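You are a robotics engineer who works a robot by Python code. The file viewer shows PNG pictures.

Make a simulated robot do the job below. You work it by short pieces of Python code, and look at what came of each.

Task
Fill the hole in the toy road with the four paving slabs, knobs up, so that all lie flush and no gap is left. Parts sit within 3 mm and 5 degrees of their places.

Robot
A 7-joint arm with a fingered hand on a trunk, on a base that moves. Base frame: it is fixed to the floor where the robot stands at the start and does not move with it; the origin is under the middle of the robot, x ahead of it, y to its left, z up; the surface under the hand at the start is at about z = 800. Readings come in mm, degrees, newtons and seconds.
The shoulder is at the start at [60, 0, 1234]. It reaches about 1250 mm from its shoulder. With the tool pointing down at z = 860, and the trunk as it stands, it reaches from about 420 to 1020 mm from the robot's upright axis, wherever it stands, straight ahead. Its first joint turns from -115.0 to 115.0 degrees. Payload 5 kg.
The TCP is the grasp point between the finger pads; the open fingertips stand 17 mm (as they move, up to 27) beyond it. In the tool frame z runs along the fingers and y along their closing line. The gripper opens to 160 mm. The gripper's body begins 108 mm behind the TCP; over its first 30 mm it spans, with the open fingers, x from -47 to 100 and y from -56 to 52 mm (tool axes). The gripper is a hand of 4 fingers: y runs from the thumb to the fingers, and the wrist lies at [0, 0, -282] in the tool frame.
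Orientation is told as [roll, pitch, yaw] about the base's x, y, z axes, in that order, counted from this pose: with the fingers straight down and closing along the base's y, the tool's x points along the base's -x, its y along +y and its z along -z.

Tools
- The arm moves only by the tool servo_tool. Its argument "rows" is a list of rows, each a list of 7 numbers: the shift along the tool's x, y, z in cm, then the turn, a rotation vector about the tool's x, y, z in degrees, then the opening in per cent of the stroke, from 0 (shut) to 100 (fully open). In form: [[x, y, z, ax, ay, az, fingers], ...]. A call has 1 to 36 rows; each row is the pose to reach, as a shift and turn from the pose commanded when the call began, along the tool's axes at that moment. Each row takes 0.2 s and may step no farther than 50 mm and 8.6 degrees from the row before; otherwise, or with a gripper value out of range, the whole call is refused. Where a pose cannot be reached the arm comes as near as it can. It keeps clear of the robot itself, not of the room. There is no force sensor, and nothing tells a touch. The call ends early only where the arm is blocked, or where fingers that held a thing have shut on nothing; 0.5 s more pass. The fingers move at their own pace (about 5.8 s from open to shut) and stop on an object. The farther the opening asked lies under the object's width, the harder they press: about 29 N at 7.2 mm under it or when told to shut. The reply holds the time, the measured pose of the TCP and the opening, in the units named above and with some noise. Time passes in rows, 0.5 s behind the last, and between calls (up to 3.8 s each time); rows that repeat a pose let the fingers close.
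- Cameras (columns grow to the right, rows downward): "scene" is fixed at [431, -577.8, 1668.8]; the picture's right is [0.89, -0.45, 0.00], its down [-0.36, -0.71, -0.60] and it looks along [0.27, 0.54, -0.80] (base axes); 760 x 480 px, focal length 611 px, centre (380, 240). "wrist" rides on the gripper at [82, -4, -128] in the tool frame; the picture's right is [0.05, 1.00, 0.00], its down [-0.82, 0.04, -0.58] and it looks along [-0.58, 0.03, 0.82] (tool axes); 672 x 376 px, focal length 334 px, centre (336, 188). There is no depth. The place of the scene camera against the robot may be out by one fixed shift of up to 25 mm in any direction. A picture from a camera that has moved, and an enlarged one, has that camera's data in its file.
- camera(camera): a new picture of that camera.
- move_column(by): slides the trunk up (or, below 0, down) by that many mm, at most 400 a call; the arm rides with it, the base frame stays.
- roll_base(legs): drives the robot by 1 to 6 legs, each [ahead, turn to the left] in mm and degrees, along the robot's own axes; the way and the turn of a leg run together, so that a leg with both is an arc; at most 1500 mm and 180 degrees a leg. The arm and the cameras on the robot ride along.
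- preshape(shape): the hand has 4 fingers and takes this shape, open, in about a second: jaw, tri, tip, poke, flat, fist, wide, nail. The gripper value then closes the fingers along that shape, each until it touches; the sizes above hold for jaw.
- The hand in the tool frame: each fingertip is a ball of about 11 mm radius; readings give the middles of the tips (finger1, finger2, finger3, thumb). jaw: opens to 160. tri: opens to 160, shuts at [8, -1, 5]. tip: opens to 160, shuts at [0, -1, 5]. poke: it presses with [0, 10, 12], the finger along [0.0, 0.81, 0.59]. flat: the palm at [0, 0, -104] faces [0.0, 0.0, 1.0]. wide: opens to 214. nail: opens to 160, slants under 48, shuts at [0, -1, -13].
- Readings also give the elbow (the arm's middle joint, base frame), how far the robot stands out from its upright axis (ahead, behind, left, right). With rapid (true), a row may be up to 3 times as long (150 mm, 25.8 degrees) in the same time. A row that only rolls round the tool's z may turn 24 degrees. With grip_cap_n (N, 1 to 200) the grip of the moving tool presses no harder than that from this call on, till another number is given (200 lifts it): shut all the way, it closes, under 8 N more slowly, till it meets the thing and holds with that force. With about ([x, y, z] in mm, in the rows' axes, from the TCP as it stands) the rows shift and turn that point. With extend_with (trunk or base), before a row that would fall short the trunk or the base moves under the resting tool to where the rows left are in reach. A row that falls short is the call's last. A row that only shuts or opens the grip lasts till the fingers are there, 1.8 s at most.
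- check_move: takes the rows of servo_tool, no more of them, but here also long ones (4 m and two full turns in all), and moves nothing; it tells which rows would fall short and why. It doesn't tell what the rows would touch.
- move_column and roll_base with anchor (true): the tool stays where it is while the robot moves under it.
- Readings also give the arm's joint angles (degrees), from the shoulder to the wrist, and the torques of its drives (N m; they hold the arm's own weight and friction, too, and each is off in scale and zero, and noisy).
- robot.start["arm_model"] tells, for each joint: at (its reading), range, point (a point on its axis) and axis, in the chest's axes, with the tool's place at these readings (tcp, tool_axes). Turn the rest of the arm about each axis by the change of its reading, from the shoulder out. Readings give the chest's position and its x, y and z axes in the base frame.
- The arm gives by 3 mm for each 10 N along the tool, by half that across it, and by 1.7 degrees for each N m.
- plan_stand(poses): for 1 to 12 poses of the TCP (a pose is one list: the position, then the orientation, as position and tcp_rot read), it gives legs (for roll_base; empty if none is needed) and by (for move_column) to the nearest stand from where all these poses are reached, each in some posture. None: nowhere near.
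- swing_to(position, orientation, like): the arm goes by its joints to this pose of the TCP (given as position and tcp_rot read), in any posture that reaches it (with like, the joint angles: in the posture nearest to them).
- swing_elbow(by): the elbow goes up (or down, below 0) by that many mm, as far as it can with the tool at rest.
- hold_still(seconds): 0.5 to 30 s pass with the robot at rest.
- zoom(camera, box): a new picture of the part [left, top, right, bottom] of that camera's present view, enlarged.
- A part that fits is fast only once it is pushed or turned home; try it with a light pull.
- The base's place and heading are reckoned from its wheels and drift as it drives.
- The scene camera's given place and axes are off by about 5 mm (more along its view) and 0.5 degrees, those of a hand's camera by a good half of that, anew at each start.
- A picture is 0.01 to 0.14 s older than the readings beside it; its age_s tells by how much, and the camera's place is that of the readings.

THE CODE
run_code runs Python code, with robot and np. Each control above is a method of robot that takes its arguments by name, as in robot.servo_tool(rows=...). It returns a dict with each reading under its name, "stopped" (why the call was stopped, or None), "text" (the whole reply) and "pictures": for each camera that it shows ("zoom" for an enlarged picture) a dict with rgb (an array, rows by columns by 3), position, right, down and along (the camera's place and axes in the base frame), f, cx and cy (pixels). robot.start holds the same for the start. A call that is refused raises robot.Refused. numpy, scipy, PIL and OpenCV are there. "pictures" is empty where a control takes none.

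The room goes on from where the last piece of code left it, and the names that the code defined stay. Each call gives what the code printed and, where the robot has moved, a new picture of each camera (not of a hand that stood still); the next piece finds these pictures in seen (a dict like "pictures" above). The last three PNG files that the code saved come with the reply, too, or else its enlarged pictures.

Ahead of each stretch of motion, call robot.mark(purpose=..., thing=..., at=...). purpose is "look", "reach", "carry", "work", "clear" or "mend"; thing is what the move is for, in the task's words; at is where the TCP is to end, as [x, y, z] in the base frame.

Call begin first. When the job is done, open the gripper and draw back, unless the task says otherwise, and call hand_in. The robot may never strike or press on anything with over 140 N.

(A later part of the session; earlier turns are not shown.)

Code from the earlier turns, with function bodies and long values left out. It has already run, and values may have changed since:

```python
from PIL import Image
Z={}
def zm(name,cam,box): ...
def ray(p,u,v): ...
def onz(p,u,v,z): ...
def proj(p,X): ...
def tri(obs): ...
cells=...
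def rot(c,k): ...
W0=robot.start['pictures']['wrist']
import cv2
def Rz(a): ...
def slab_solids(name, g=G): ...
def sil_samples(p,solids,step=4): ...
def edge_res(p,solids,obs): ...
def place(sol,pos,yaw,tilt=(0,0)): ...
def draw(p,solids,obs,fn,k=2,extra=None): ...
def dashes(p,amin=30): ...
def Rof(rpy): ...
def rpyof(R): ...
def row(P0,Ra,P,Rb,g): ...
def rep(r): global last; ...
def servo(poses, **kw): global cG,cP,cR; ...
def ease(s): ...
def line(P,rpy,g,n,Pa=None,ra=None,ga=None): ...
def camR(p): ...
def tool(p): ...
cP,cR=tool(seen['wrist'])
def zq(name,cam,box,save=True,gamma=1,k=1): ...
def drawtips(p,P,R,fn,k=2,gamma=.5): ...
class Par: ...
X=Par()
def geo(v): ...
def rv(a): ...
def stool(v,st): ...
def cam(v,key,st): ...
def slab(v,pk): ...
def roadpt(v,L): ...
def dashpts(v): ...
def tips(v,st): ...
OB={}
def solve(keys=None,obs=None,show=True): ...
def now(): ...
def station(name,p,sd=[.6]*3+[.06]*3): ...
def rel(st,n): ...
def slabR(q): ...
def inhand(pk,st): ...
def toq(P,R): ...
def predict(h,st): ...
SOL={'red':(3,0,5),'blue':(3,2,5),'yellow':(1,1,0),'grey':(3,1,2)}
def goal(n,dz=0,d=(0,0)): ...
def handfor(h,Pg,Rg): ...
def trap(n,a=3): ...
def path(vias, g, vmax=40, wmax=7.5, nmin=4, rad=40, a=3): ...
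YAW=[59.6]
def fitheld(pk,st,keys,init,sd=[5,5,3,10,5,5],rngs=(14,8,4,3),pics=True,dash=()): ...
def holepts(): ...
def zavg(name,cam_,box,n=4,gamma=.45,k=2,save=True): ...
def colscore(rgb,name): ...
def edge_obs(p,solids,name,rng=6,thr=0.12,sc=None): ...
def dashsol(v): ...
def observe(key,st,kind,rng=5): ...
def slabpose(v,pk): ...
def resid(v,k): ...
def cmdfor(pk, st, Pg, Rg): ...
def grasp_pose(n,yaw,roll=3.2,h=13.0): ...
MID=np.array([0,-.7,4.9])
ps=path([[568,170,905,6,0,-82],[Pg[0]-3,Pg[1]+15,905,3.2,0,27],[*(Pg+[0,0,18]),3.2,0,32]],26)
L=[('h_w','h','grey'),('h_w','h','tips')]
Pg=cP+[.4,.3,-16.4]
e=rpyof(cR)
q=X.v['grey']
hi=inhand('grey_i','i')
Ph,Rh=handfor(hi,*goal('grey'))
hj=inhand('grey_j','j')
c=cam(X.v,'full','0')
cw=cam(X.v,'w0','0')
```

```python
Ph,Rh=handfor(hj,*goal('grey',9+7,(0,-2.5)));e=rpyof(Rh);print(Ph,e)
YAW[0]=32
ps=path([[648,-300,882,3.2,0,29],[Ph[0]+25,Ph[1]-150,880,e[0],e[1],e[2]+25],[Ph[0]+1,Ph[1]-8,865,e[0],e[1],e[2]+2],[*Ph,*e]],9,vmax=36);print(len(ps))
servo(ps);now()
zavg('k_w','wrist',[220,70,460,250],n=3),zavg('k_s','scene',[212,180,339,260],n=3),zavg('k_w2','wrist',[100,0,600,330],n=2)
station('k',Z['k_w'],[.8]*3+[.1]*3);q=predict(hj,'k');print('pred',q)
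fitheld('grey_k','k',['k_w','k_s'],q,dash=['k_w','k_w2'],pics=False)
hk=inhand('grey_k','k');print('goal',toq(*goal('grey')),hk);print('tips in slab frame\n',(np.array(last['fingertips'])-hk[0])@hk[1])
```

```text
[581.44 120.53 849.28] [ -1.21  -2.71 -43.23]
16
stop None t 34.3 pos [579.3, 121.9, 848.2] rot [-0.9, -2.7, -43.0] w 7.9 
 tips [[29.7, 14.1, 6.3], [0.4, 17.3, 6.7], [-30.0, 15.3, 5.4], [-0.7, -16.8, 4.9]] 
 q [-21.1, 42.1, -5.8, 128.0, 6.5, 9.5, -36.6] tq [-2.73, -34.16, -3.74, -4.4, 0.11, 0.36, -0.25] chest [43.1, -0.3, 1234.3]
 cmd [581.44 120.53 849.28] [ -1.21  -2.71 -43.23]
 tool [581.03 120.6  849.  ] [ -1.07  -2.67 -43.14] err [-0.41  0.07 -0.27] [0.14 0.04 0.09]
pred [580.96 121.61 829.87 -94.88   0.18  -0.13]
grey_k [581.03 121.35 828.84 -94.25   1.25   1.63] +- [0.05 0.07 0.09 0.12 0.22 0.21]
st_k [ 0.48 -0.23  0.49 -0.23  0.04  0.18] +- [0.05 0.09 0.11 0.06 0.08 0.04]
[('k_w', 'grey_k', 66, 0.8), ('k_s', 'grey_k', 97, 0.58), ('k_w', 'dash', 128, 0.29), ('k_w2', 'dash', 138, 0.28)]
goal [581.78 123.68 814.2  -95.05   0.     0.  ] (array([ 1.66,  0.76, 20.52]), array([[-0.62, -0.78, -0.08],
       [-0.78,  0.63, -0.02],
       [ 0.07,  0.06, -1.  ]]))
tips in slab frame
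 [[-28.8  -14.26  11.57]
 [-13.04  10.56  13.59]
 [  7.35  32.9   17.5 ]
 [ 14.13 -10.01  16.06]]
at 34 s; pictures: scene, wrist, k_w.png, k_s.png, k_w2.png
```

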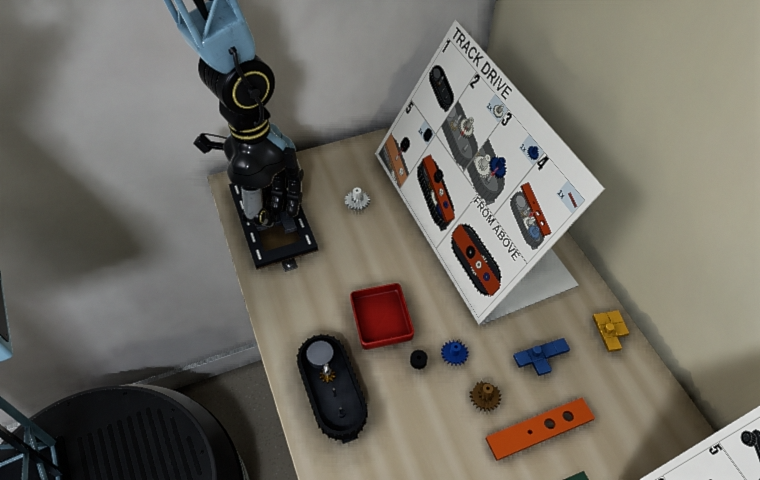

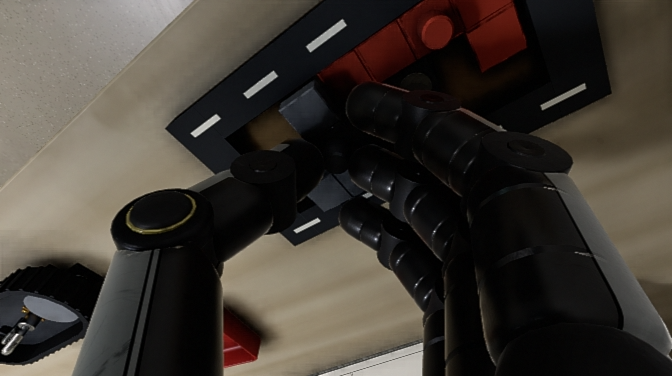

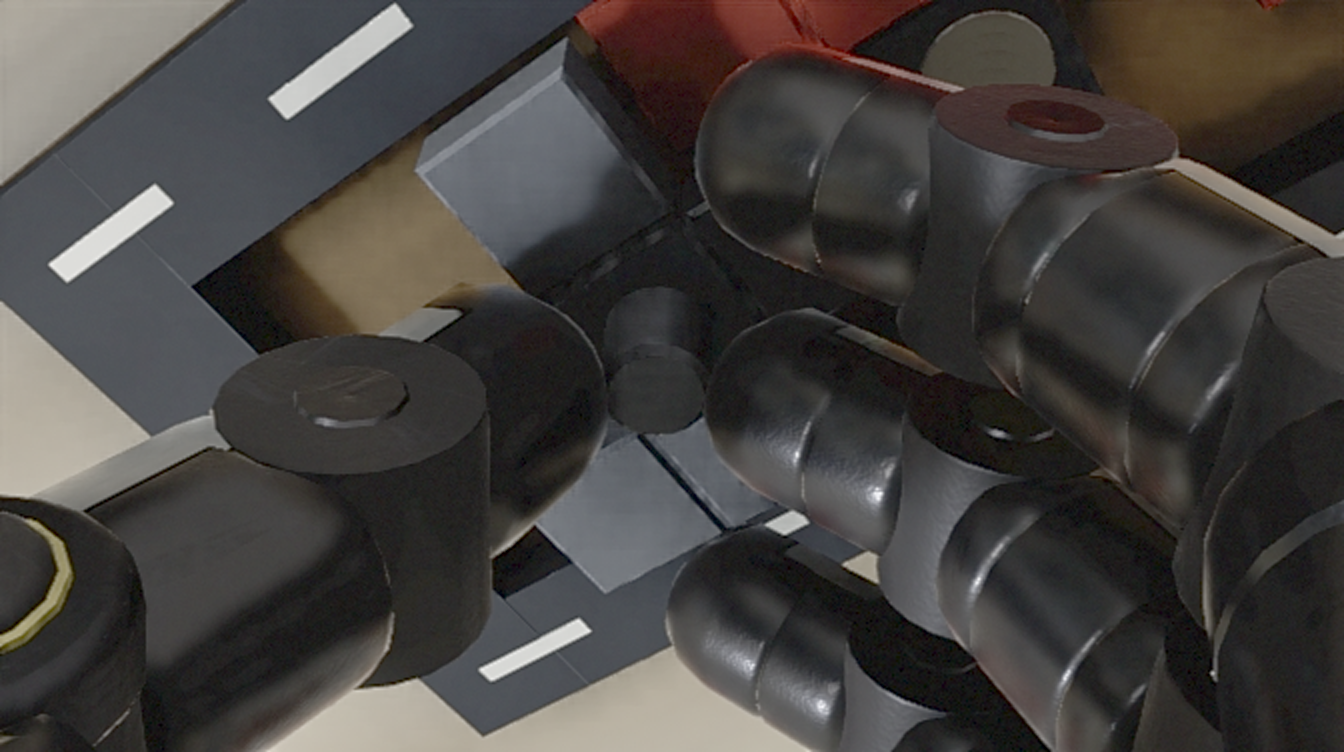

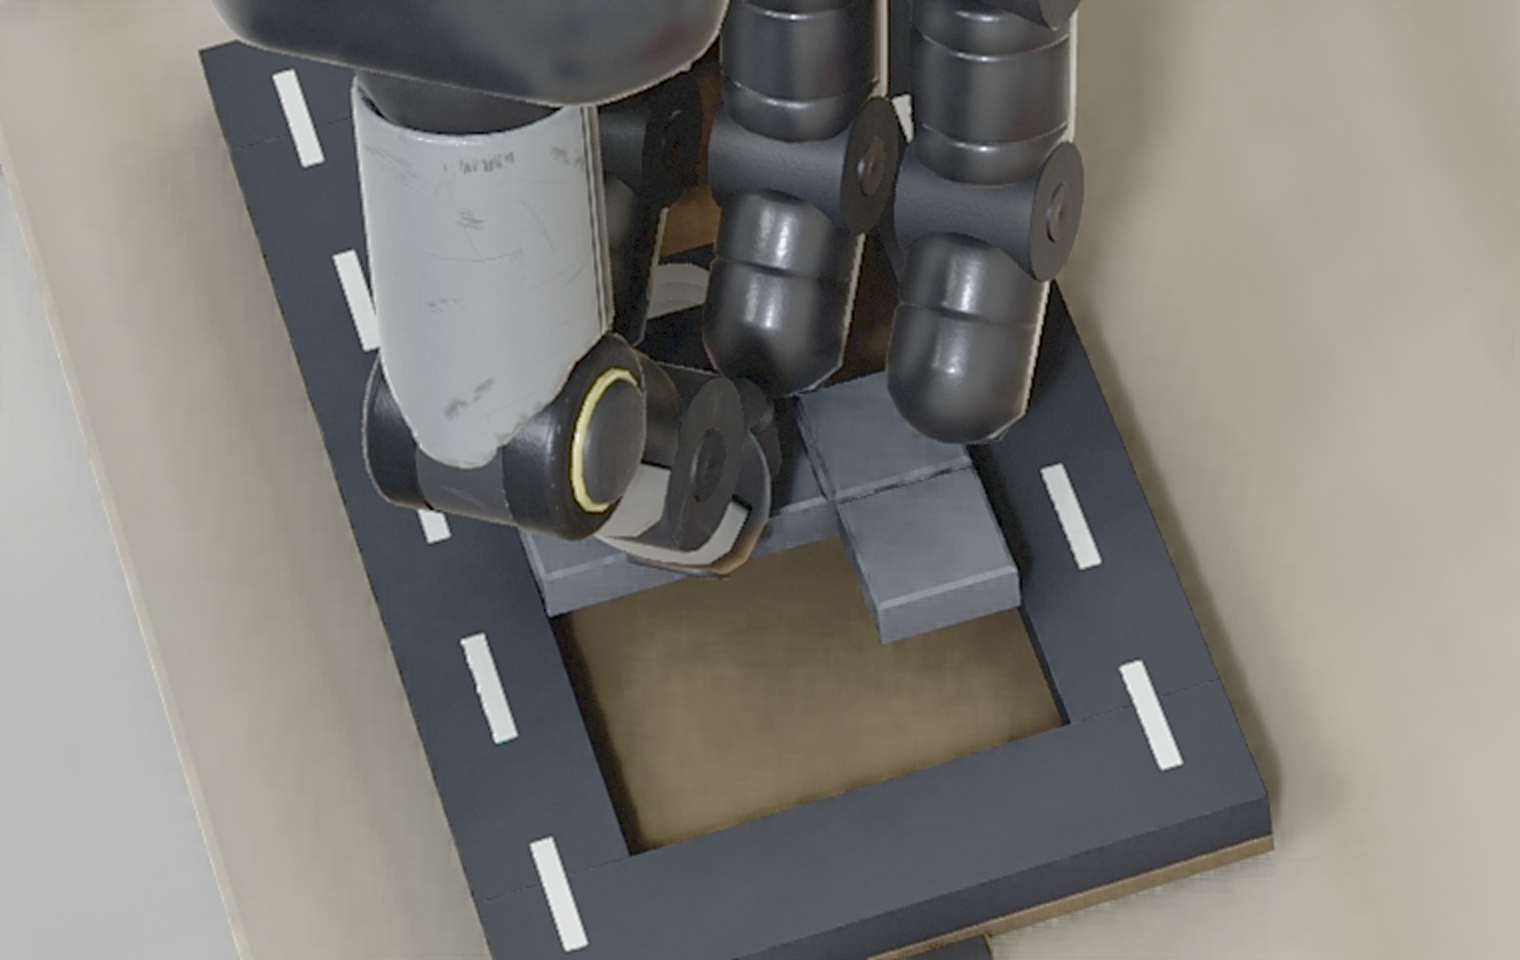

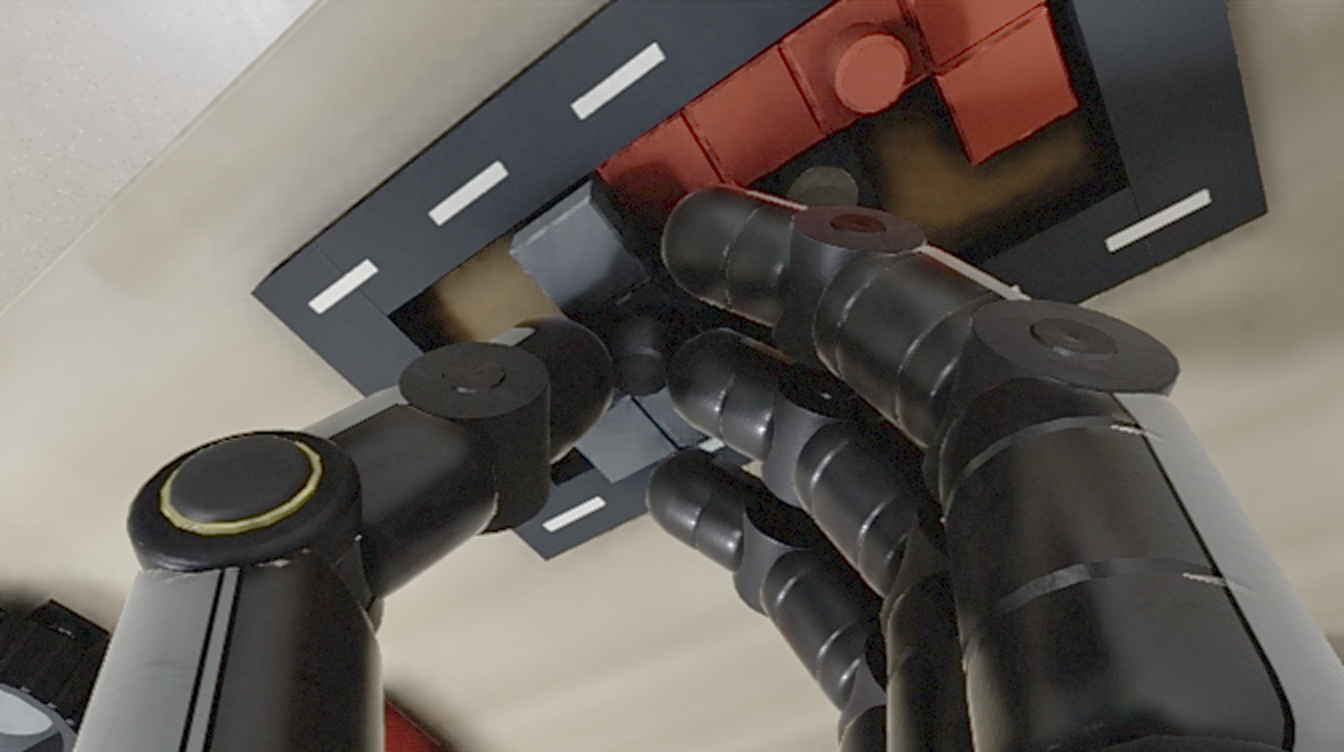

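```python
def roadrel(pk):
    q=X.v[pk];Pg,Rg=goal(pk.split('_')[0]);d=Rz(X.v['road'][2]).T@(q[:3]-Pg);print(pk,'off (road axes)',d,'yaw',round((q[3]-toq(Pg,Rg)[3]+180)%360-180,2),'tilt',q[4:]);return d
def draw(p,solids,obs,fn,k=2,extra=None):
    im=cv2.resize(((p['rgb']/255.)**.5*255).astype(np.uint8),None,fx=k,fy=k,interpolation=cv2.INTER_CUBIC)
    for o in sil_samples(p,solids,3): cv2.circle(im,tuple(np.int32(o[4]*k)),1,(0,255,0),-1)
    for o in obs: cv2.circle(im,tuple(np.int32(o[4]*k)),1,(255,0,255),-1)
    if extra is not None:
        for q in proj(p,extra): cv2.circle(im,tuple(np.int32(q*k)),1,(0,255,255),-1)
    Image.fromarray(im).save(fn)
OB['k_w','k','knob:grey_k']=[np.array([656,395])/2]
L=[('k_w2','k','red_g'),('g_s','g','red_g')]
for rng in(5,3):
    for k in L: observe(*k,rng)
    solve(['red_g','st_k','grey_k'],[k for k in OB if k[1]=='k']+L[1:],show=rng==3)
roadrel('red_g');roadrel('grey_k')
for k in('k_w','k_s'): draw(cam(X.v,k,'k'),slab(X.v,'grey_k'),OB[k,'k','grey_k'],k+'.png',extra=holepts())
draw(cam(X.v,'k_w2','k'),slab(X.v,'red_g'),OB[L[0]],'k_w2.png',extra=holepts())
```

```text
red_g [565.76 188.22 814.44 -95.78   0.11  -0.2 ] +- [0.05 0.12 0.15 0.07 0.12 0.29]
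st_k [ 0.47 -0.19  0.58 -0.2   0.07  0.19] +- [0.04 0.08 0.09 0.06 0.07 0.04]
grey_k [581.04 121.38 828.8  -94.22   1.17   1.7 ] +- [0.05 0.06 0.08 0.11 0.19 0.18]
[('k_w', 'grey_k', 66, 0.82), ('k_s', 'grey_k', 97, 0.59), ('k_w', 'dash', 128, 0.27), ('k_w2', 'dash', 138, 0.3), ('k_w', 'knob:grey_k', 1, 0.48), ('k_w2', 'red_g', 95, 2.32), ('g_s', 'red_g', 148, 0.58)]
red_g off (road axes) [ 0.36 -3.12  0.24] yaw -0.73 tilt [ 0.11 -0.2 ]
grey_k off (road axes) [-0.53 -2.36 14.6 ] yaw 0.83 tilt [1.17 1.7 ]
at 34 s; pictures: k_w.png, k_s.png, k_w2.png
```

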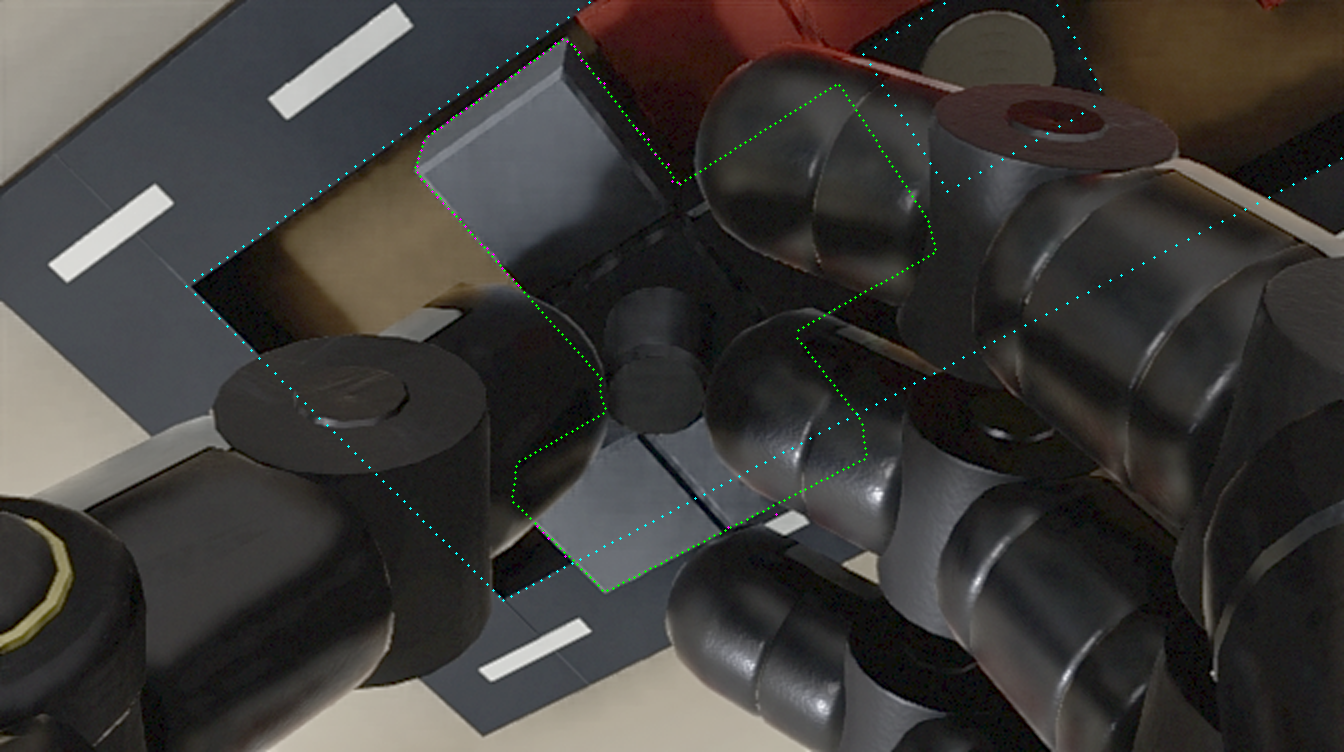

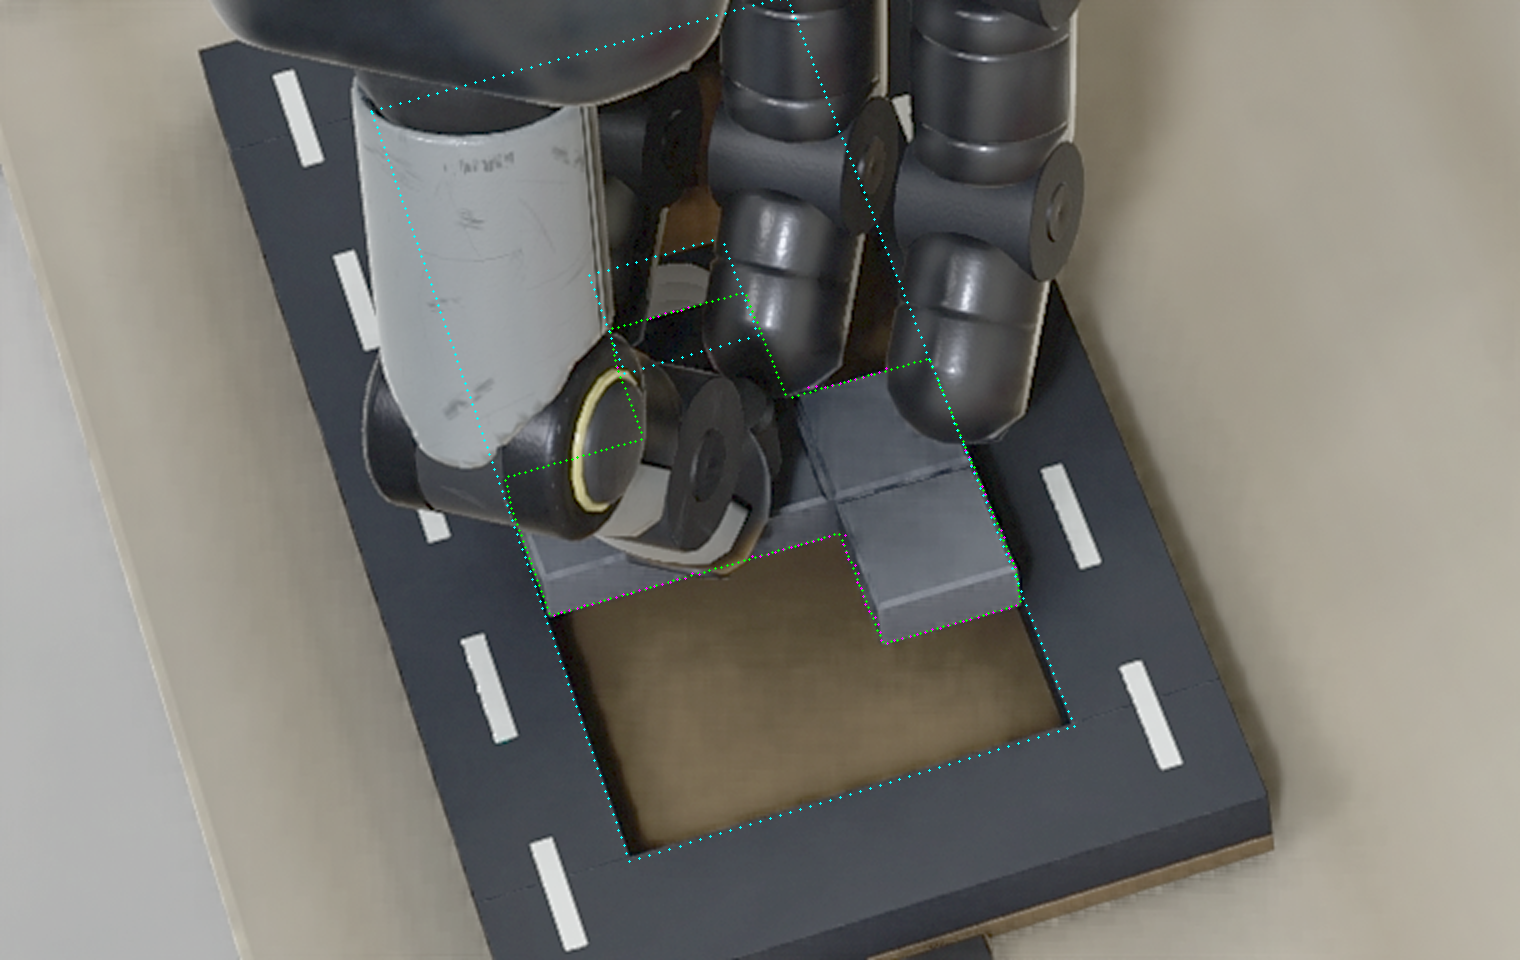

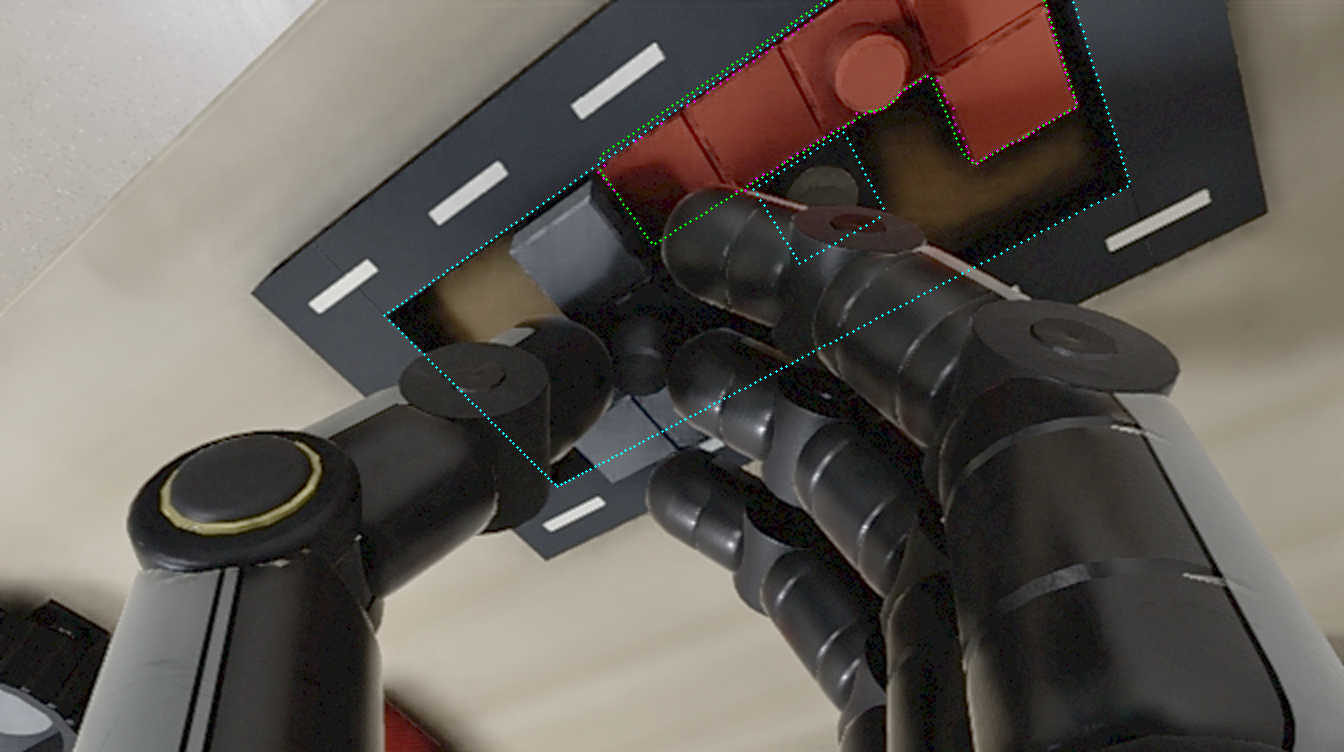

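```python
ps=[(*cmdfor('grey_k','k',*goal('grey',dz,(0,dy))),9) for dz,dy in((13,-3.4),(11,-4),(9,-4),(6,-4),(3,-4),(1.2,-3),(1.0,-1),(1.0,1.2))]
print(ps[0][0],rpyof(ps[0][1]),ps[-1][0])
servo(ps);now()
zavg('l_w','wrist',[220,70,460,250],n=3),zavg('l_s','scene',[212,180,339,260],n=3),zavg('l_w2','wrist',[150,0,600,260],n=2)
station('l',Z['l_w'],[.8]*3+[.1]*3);hk=inhand('grey_k','k');X.v['st_l']=X.v['st_k'].copy();q=predict(hk,'l');print('pred',q)
fitheld('grey_l','l',['l_w','l_s'],q,rngs=(8,4,3),dash=['l_w','l_w2'],pics=False);roadrel('grey_l')
```

```text
[581.26 119.88 847.68] [ -0.9   -4.76 -44.08] [581.66 124.46 835.68]
stop None t 36.1 pos [579.6, 124.1, 834.6] rot [-0.7, -4.9, -44.0] w 9.2 
 tips [[29.7, 14.1, 6.3], [-0.6, 15.5, 6.8], [-29.4, 13.2, 6.1], [0.2, -17.4, 4.0]] 
 q [-24.3, 43.9, -7.9, 128.2, 7.1, 6.7, -34.5] tq [-3.13, -32.96, -2.73, -3.9, 0.25, 0.43, -0.13] chest [42.8, -0.3, 1234.3]
 cmd [581.66 124.46 835.68] [ -0.9   -4.76 -44.08]
 tool [580.33 122.93 835.5 ] [ -0.77  -4.76 -43.9 ] err [-1.33 -1.52 -0.18] [ 0.13 -0.    0.18]
pred [581.69 124.01 815.22 -95.08  -0.1   -0.04]
grey_l [581.91 124.08 814.84 -93.58   0.23  -0.33] +- [0.08 0.06 0.08 0.09 0.27 0.2 ]
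st_l [ 1.75 -0.47  0.06 -0.05 -0.01  0.03] +- [0.03 0.08 0.1  0.05 0.07 0.03]
[('l_w', 'grey_l', 39, 0.96), ('l_s', 'grey_l', 82, 1.01), ('l_w', 'dash', 119, 0.33), ('l_w2', 'dash', 175, 0.19)]
grey_l off (road axes) [0.1  0.41 0.64] yaw 1.47 tilt [ 0.23 -0.33]
at 36 s; pictures: scene, wrist, l_w.png, l_s.png, l_w2.png
```

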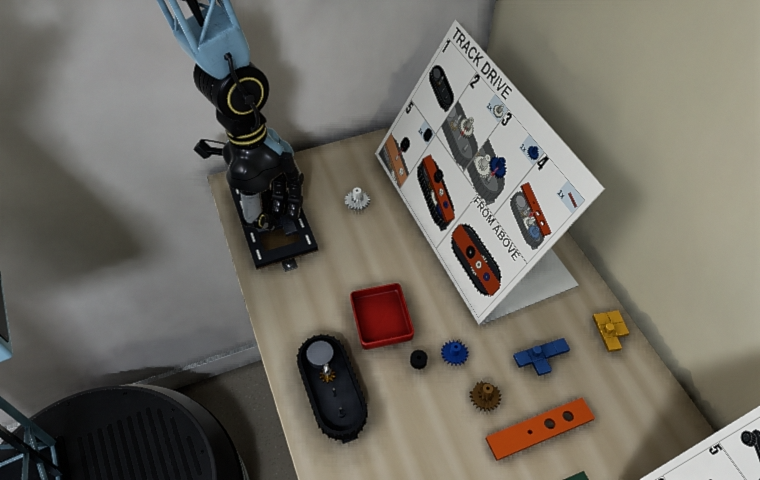

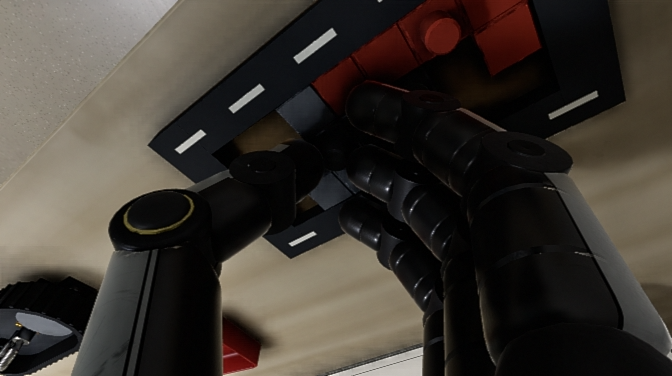

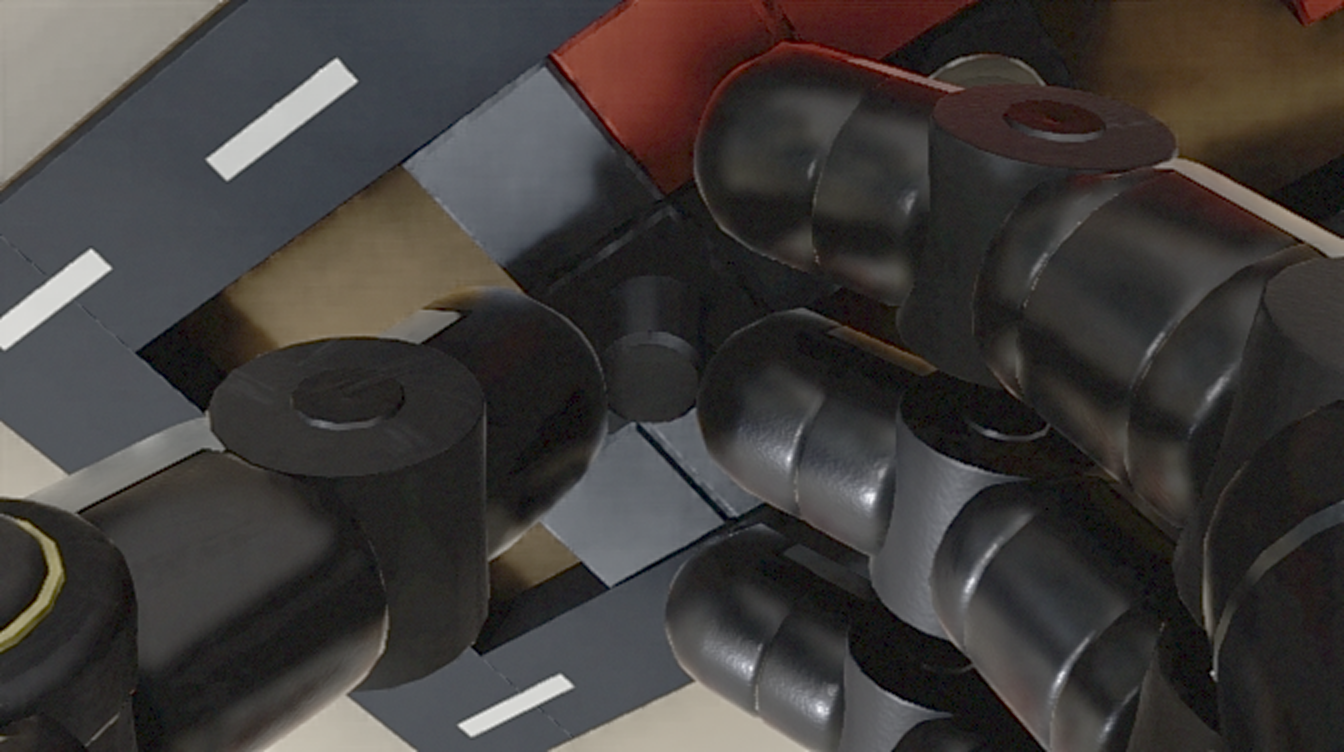

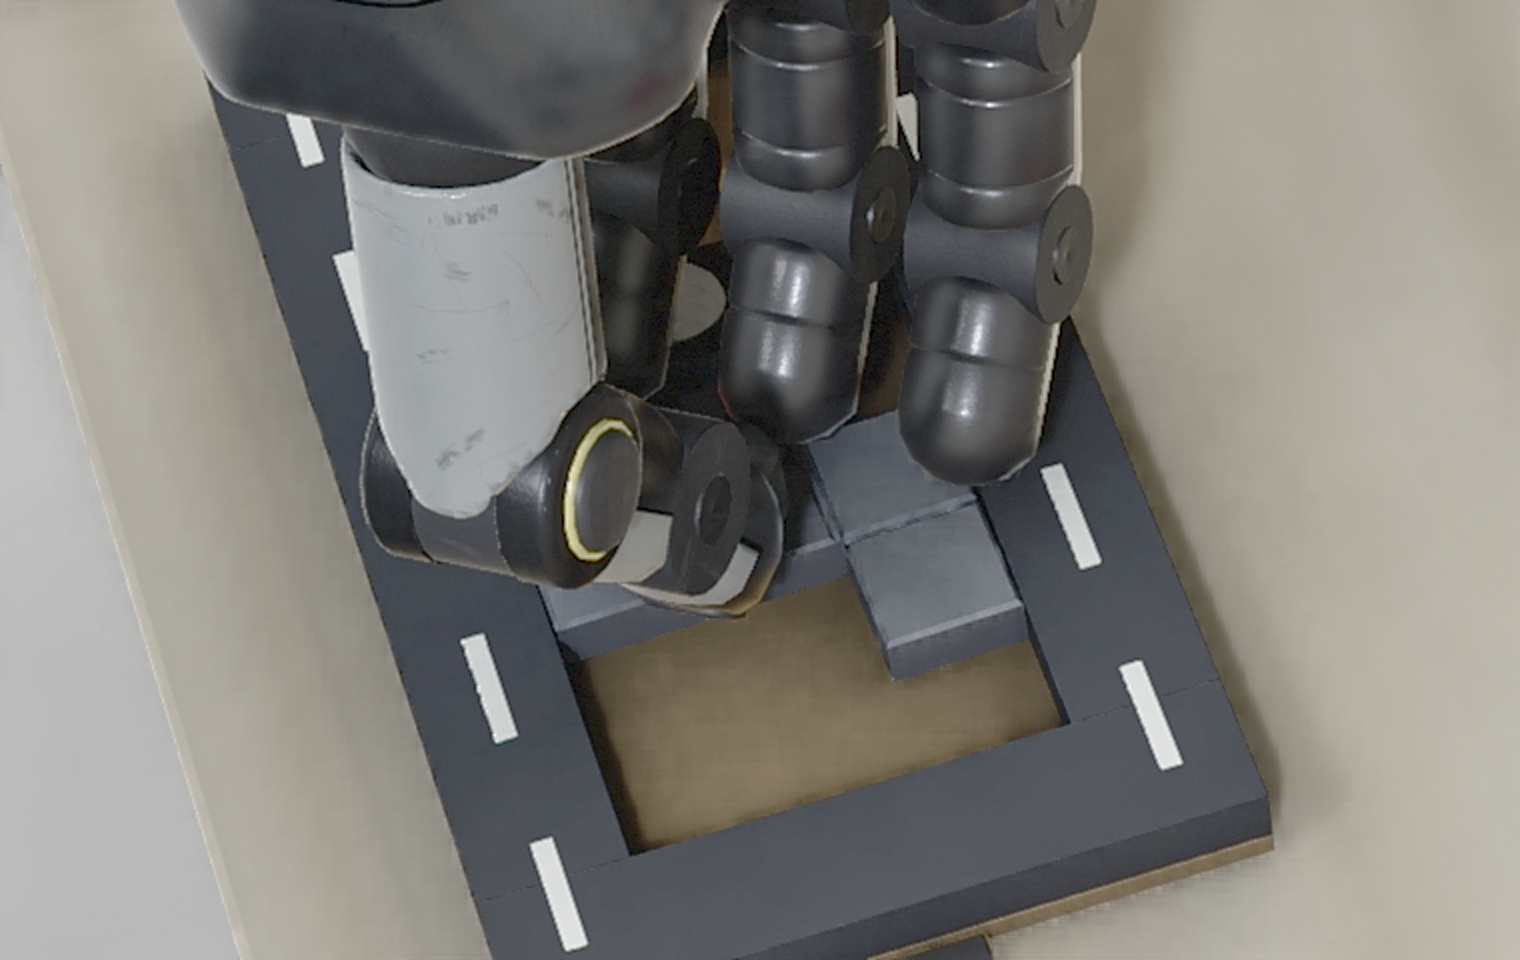

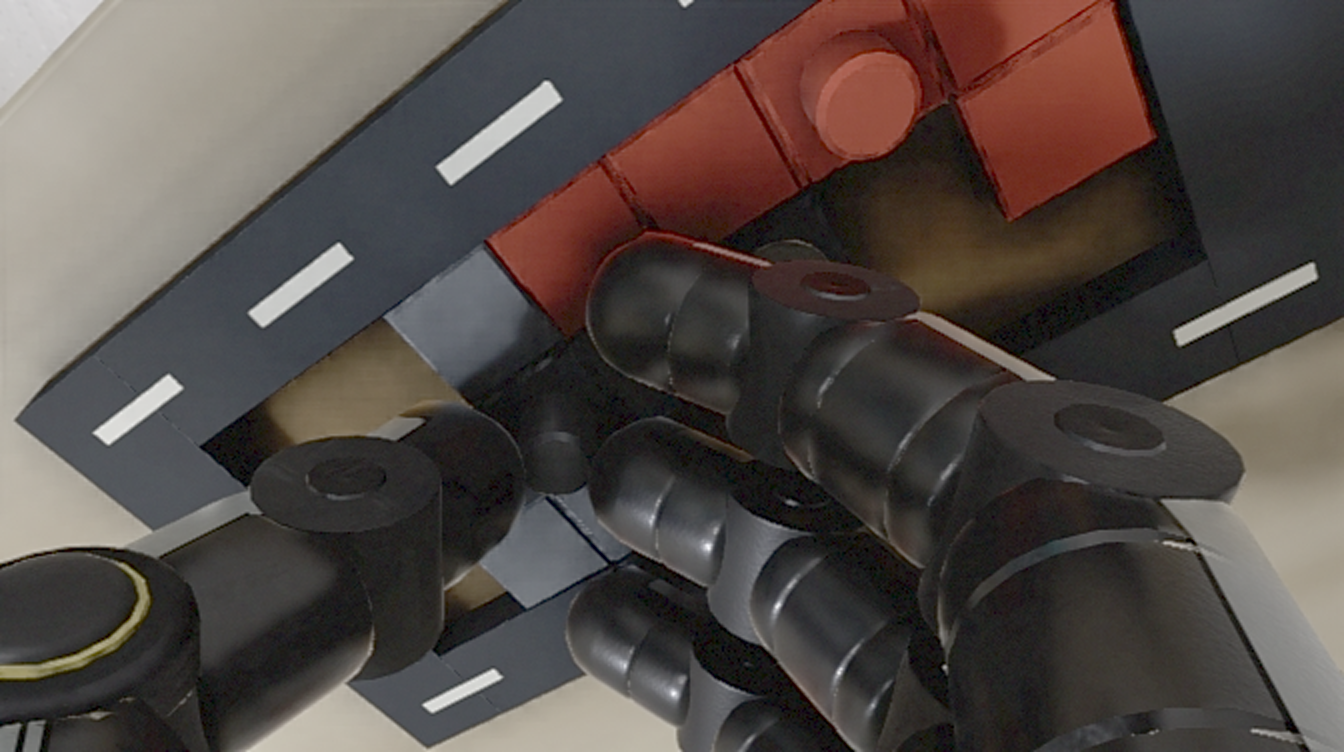

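```python
PLACED={'red':'red','grey':'grey'}
def cellsof(n):
    k,i,j=SOL[n];return {(rot(c,k)[0]+i,rot(c,k)[1]+j) for c in cells[n]}
_obs2=observe
def observe(key,st,kind,rng=5):
    _obs2(key,st,kind,rng)
    if '_' in kind and not kind.startswith('knob'):
        n=kind.split('_')[0];c=cam(X.v,key,st);sol=slab(X.v,kind);top=X.v['zt'][0]+12.2;keep=[]
        occ={(1,4)}.union(*[cellsof(m) for m in PLACED if m!=n]);Rr=Rz(X.v['road'][2])
        for o in OB[key,st,kind]:
            k,i,j,s=o[:4];P=sol[k][i]*(1-s)+sol[k][j]*s;ok=True
            if P[2]<top-1.6 and np.hypot(*(P[:2]-X.v['road'][:2]))<90:
                d=c['position']-P;d=d/d[2]*(top-P[2])
                for f in(.3,.6,1):
                    l=Rr.T@(P+f*d-[*X.v['road'][:2],0])
                    if abs(l[0])>33 or abs(l[1])>77 or (int(round(l[0]/22))+1,int(round(l[1]/22))+3) in occ: ok=False
            if ok: keep.append(o)
        OB[key,st,kind]=keep
X.add('red_l',toq(*goal('red',0,(0,-1))),[3,3,.1,2,.1,.1])
OB['l_w2','l','knob:red_l']=[np.array([868,105])/2]
for rng in(6,3):
    observe('l_w2','l','red_l',rng);observe('l_w','l','grey_l',rng);observe('l_s','l','grey_l',rng)
    solve(['red_l','grey_l','st_l'],[k for k in OB if k[1]=='l'],show=rng==3)
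roadrel('red_l');roadrel('grey_l')
hl=inhand('grey_l','l');print('tips in slab frame\n',(np.array(last['fingertips'])-hl[0])@hl[1])
draw(cam(X.v,'l_w2','l'),slab(X.v,'red_l'),OB['l_w2','l','red_l'],'l_w2.png',extra=holepts())
```

```text
red_l [565.53 190.94 814.17 -95.72   0.05   0.01] +- [0.08 0.1  0.09 0.12 0.1  0.09]
grey_l [581.89 124.1  814.82 -93.57   0.2   -0.34] +- [0.1  0.06 0.09 0.11 0.31 0.21]
st_l [ 1.74 -0.45  0.09 -0.05  0.    0.03] +- [0.03 0.08 0.09 0.05 0.07 0.03]
[('l_w', 'grey_l', 31, 0.22), ('l_s', 'grey_l', 77, 0.87), ('l_w', 'dash', 119, 0.33), ('l_w2', 'dash', 175, 0.2), ('l_w2', 'knob:red_l', 1, 4.21), ('l_w2', 'red_l', 98, 1.29)]
red_l off (road axes) [-0.11 -0.43 -0.04] yaw -0.67 tilt [0.05 0.01]
grey_l off (road axes) [0.08 0.43 0.62] yaw 1.48 tilt [ 0.2  -0.34]
tips in slab frame
 [[-29.01 -12.29  11.61]
 [-10.5   11.67  13.6 ]
 [  9.77  32.02  16.73]
 [ 13.83 -10.41  16.98]]
at 36 s; pictures: l_w2.png
```

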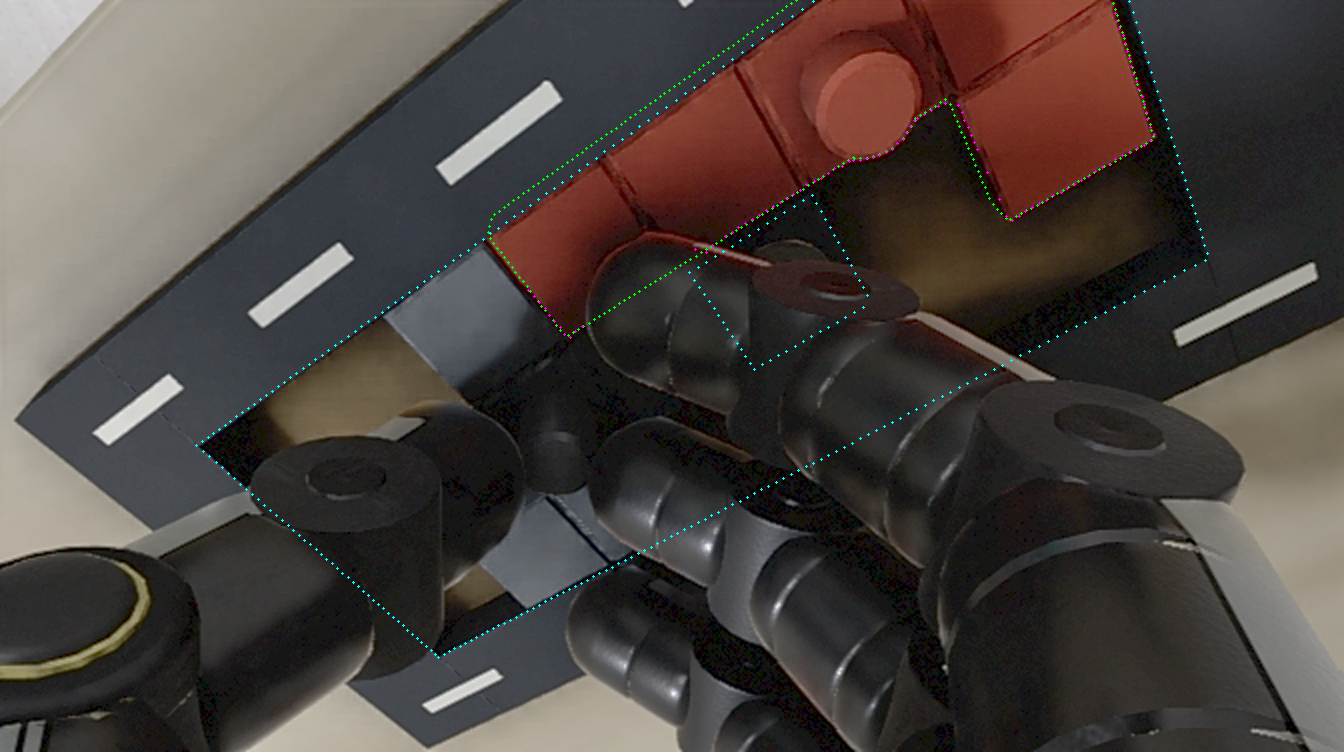

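```python
def gy(n,dz,d,dyaw):
    P,R=goal(n,dz,d);return P,Rz(dyaw)@R
ps=[(*cmdfor('grey_l','l',*gy('grey',dz,(0,dy),a)),9) for dz,dy,a in((.6,.6,-.2),(.2,-.1,-.4))]
servo(ps);now()
zavg('m_w','wrist',[220,70,460,250],n=3,save=False),zavg('m_s','scene',[212,180,339,260],n=3),zavg('m_w2','wrist',[150,0,600,260],n=2)
station('m',Z['m_w'],[.8]*3+[.1]*3);X.v['st_m']=X.v['st_k'].copy()
fitheld('grey_m','m',['m_w','m_s'],toq(*gy('grey',0,(0,0),.5)),rngs=(8,4,3),dash=['m_w','m_w2'],pics=False);roadrel('grey_m')
fitheld('red_m','m',['m_w2'],X.v['red_l'],sd=[3,3,.1,2,.1,.1],rngs=(4,3),dash=['m_w','m_w2'],pics=False);roadrel('red_m')
```

```text
stop None t 36.9 pos [579.1, 124.5, 834.6] rot [-1.4, -4.5, -45.9] w 9.9 
 tips [[29.7, 14.1, 6.3], [-0.6, 15.5, 6.8], [-29.4, 13.2, 6.1], [0.2, -17.4, 4.0]] 
 q [-24.7, 44.0, -8.3, 127.6, 8.1, 8.1, -33.3] tq [-2.94, -33.56, -3.5, -3.57, 0.07, 0.14, -0.21] chest [42.9, -0.3, 1234.3]
 cmd [581.65 123.99 835.26] [ -1.28  -4.66 -45.93]
 tool [580.99 123.25 834.96] [ -1.49  -4.44 -45.99] err [-0.66 -0.74 -0.3 ] [-0.21  0.22 -0.06]
grey_m [581.77 124.19 814.64 -93.67  -0.09   0.01] +- [0.09 0.06 0.09 0.1  0.3  0.2 ]
st_m [ 0.77  0.5   0.2   0.01 -0.04 -0.11] +- [0.03 0.08 0.09 0.05 0.07 0.03]
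[('m_w', 'grey_m', 46, 1.0), ('m_s', 'grey_m', 81, 0.77), ('m_w', 'dash', 119, 0.42), ('m_w2', 'dash', 176, 0.26)]
grey_m off (road axes) [-0.05  0.51  0.43] yaw 1.38 tilt [-0.09  0.01]
red_m [565.49 191.03 814.13 -95.6    0.08   0.02] +- [0.08 0.11 0.09 0.14 0.1  0.09]
st_m [ 0.77  0.5   0.21  0.   -0.03 -0.11] +- [0.03 0.08 0.09 0.05 0.07 0.03]
[('m_w2', 'red_m', 99, 1.48), ('m_w', 'dash', 119, 0.43), ('m_w2', 'dash', 176, 0.27)]
red_m off (road axes) [-0.15 -0.34 -0.08] yaw -0.55 tilt [0.08 0.02]
at 37 s; pictures: scene, wrist, m_s.png, m_w2.png
```

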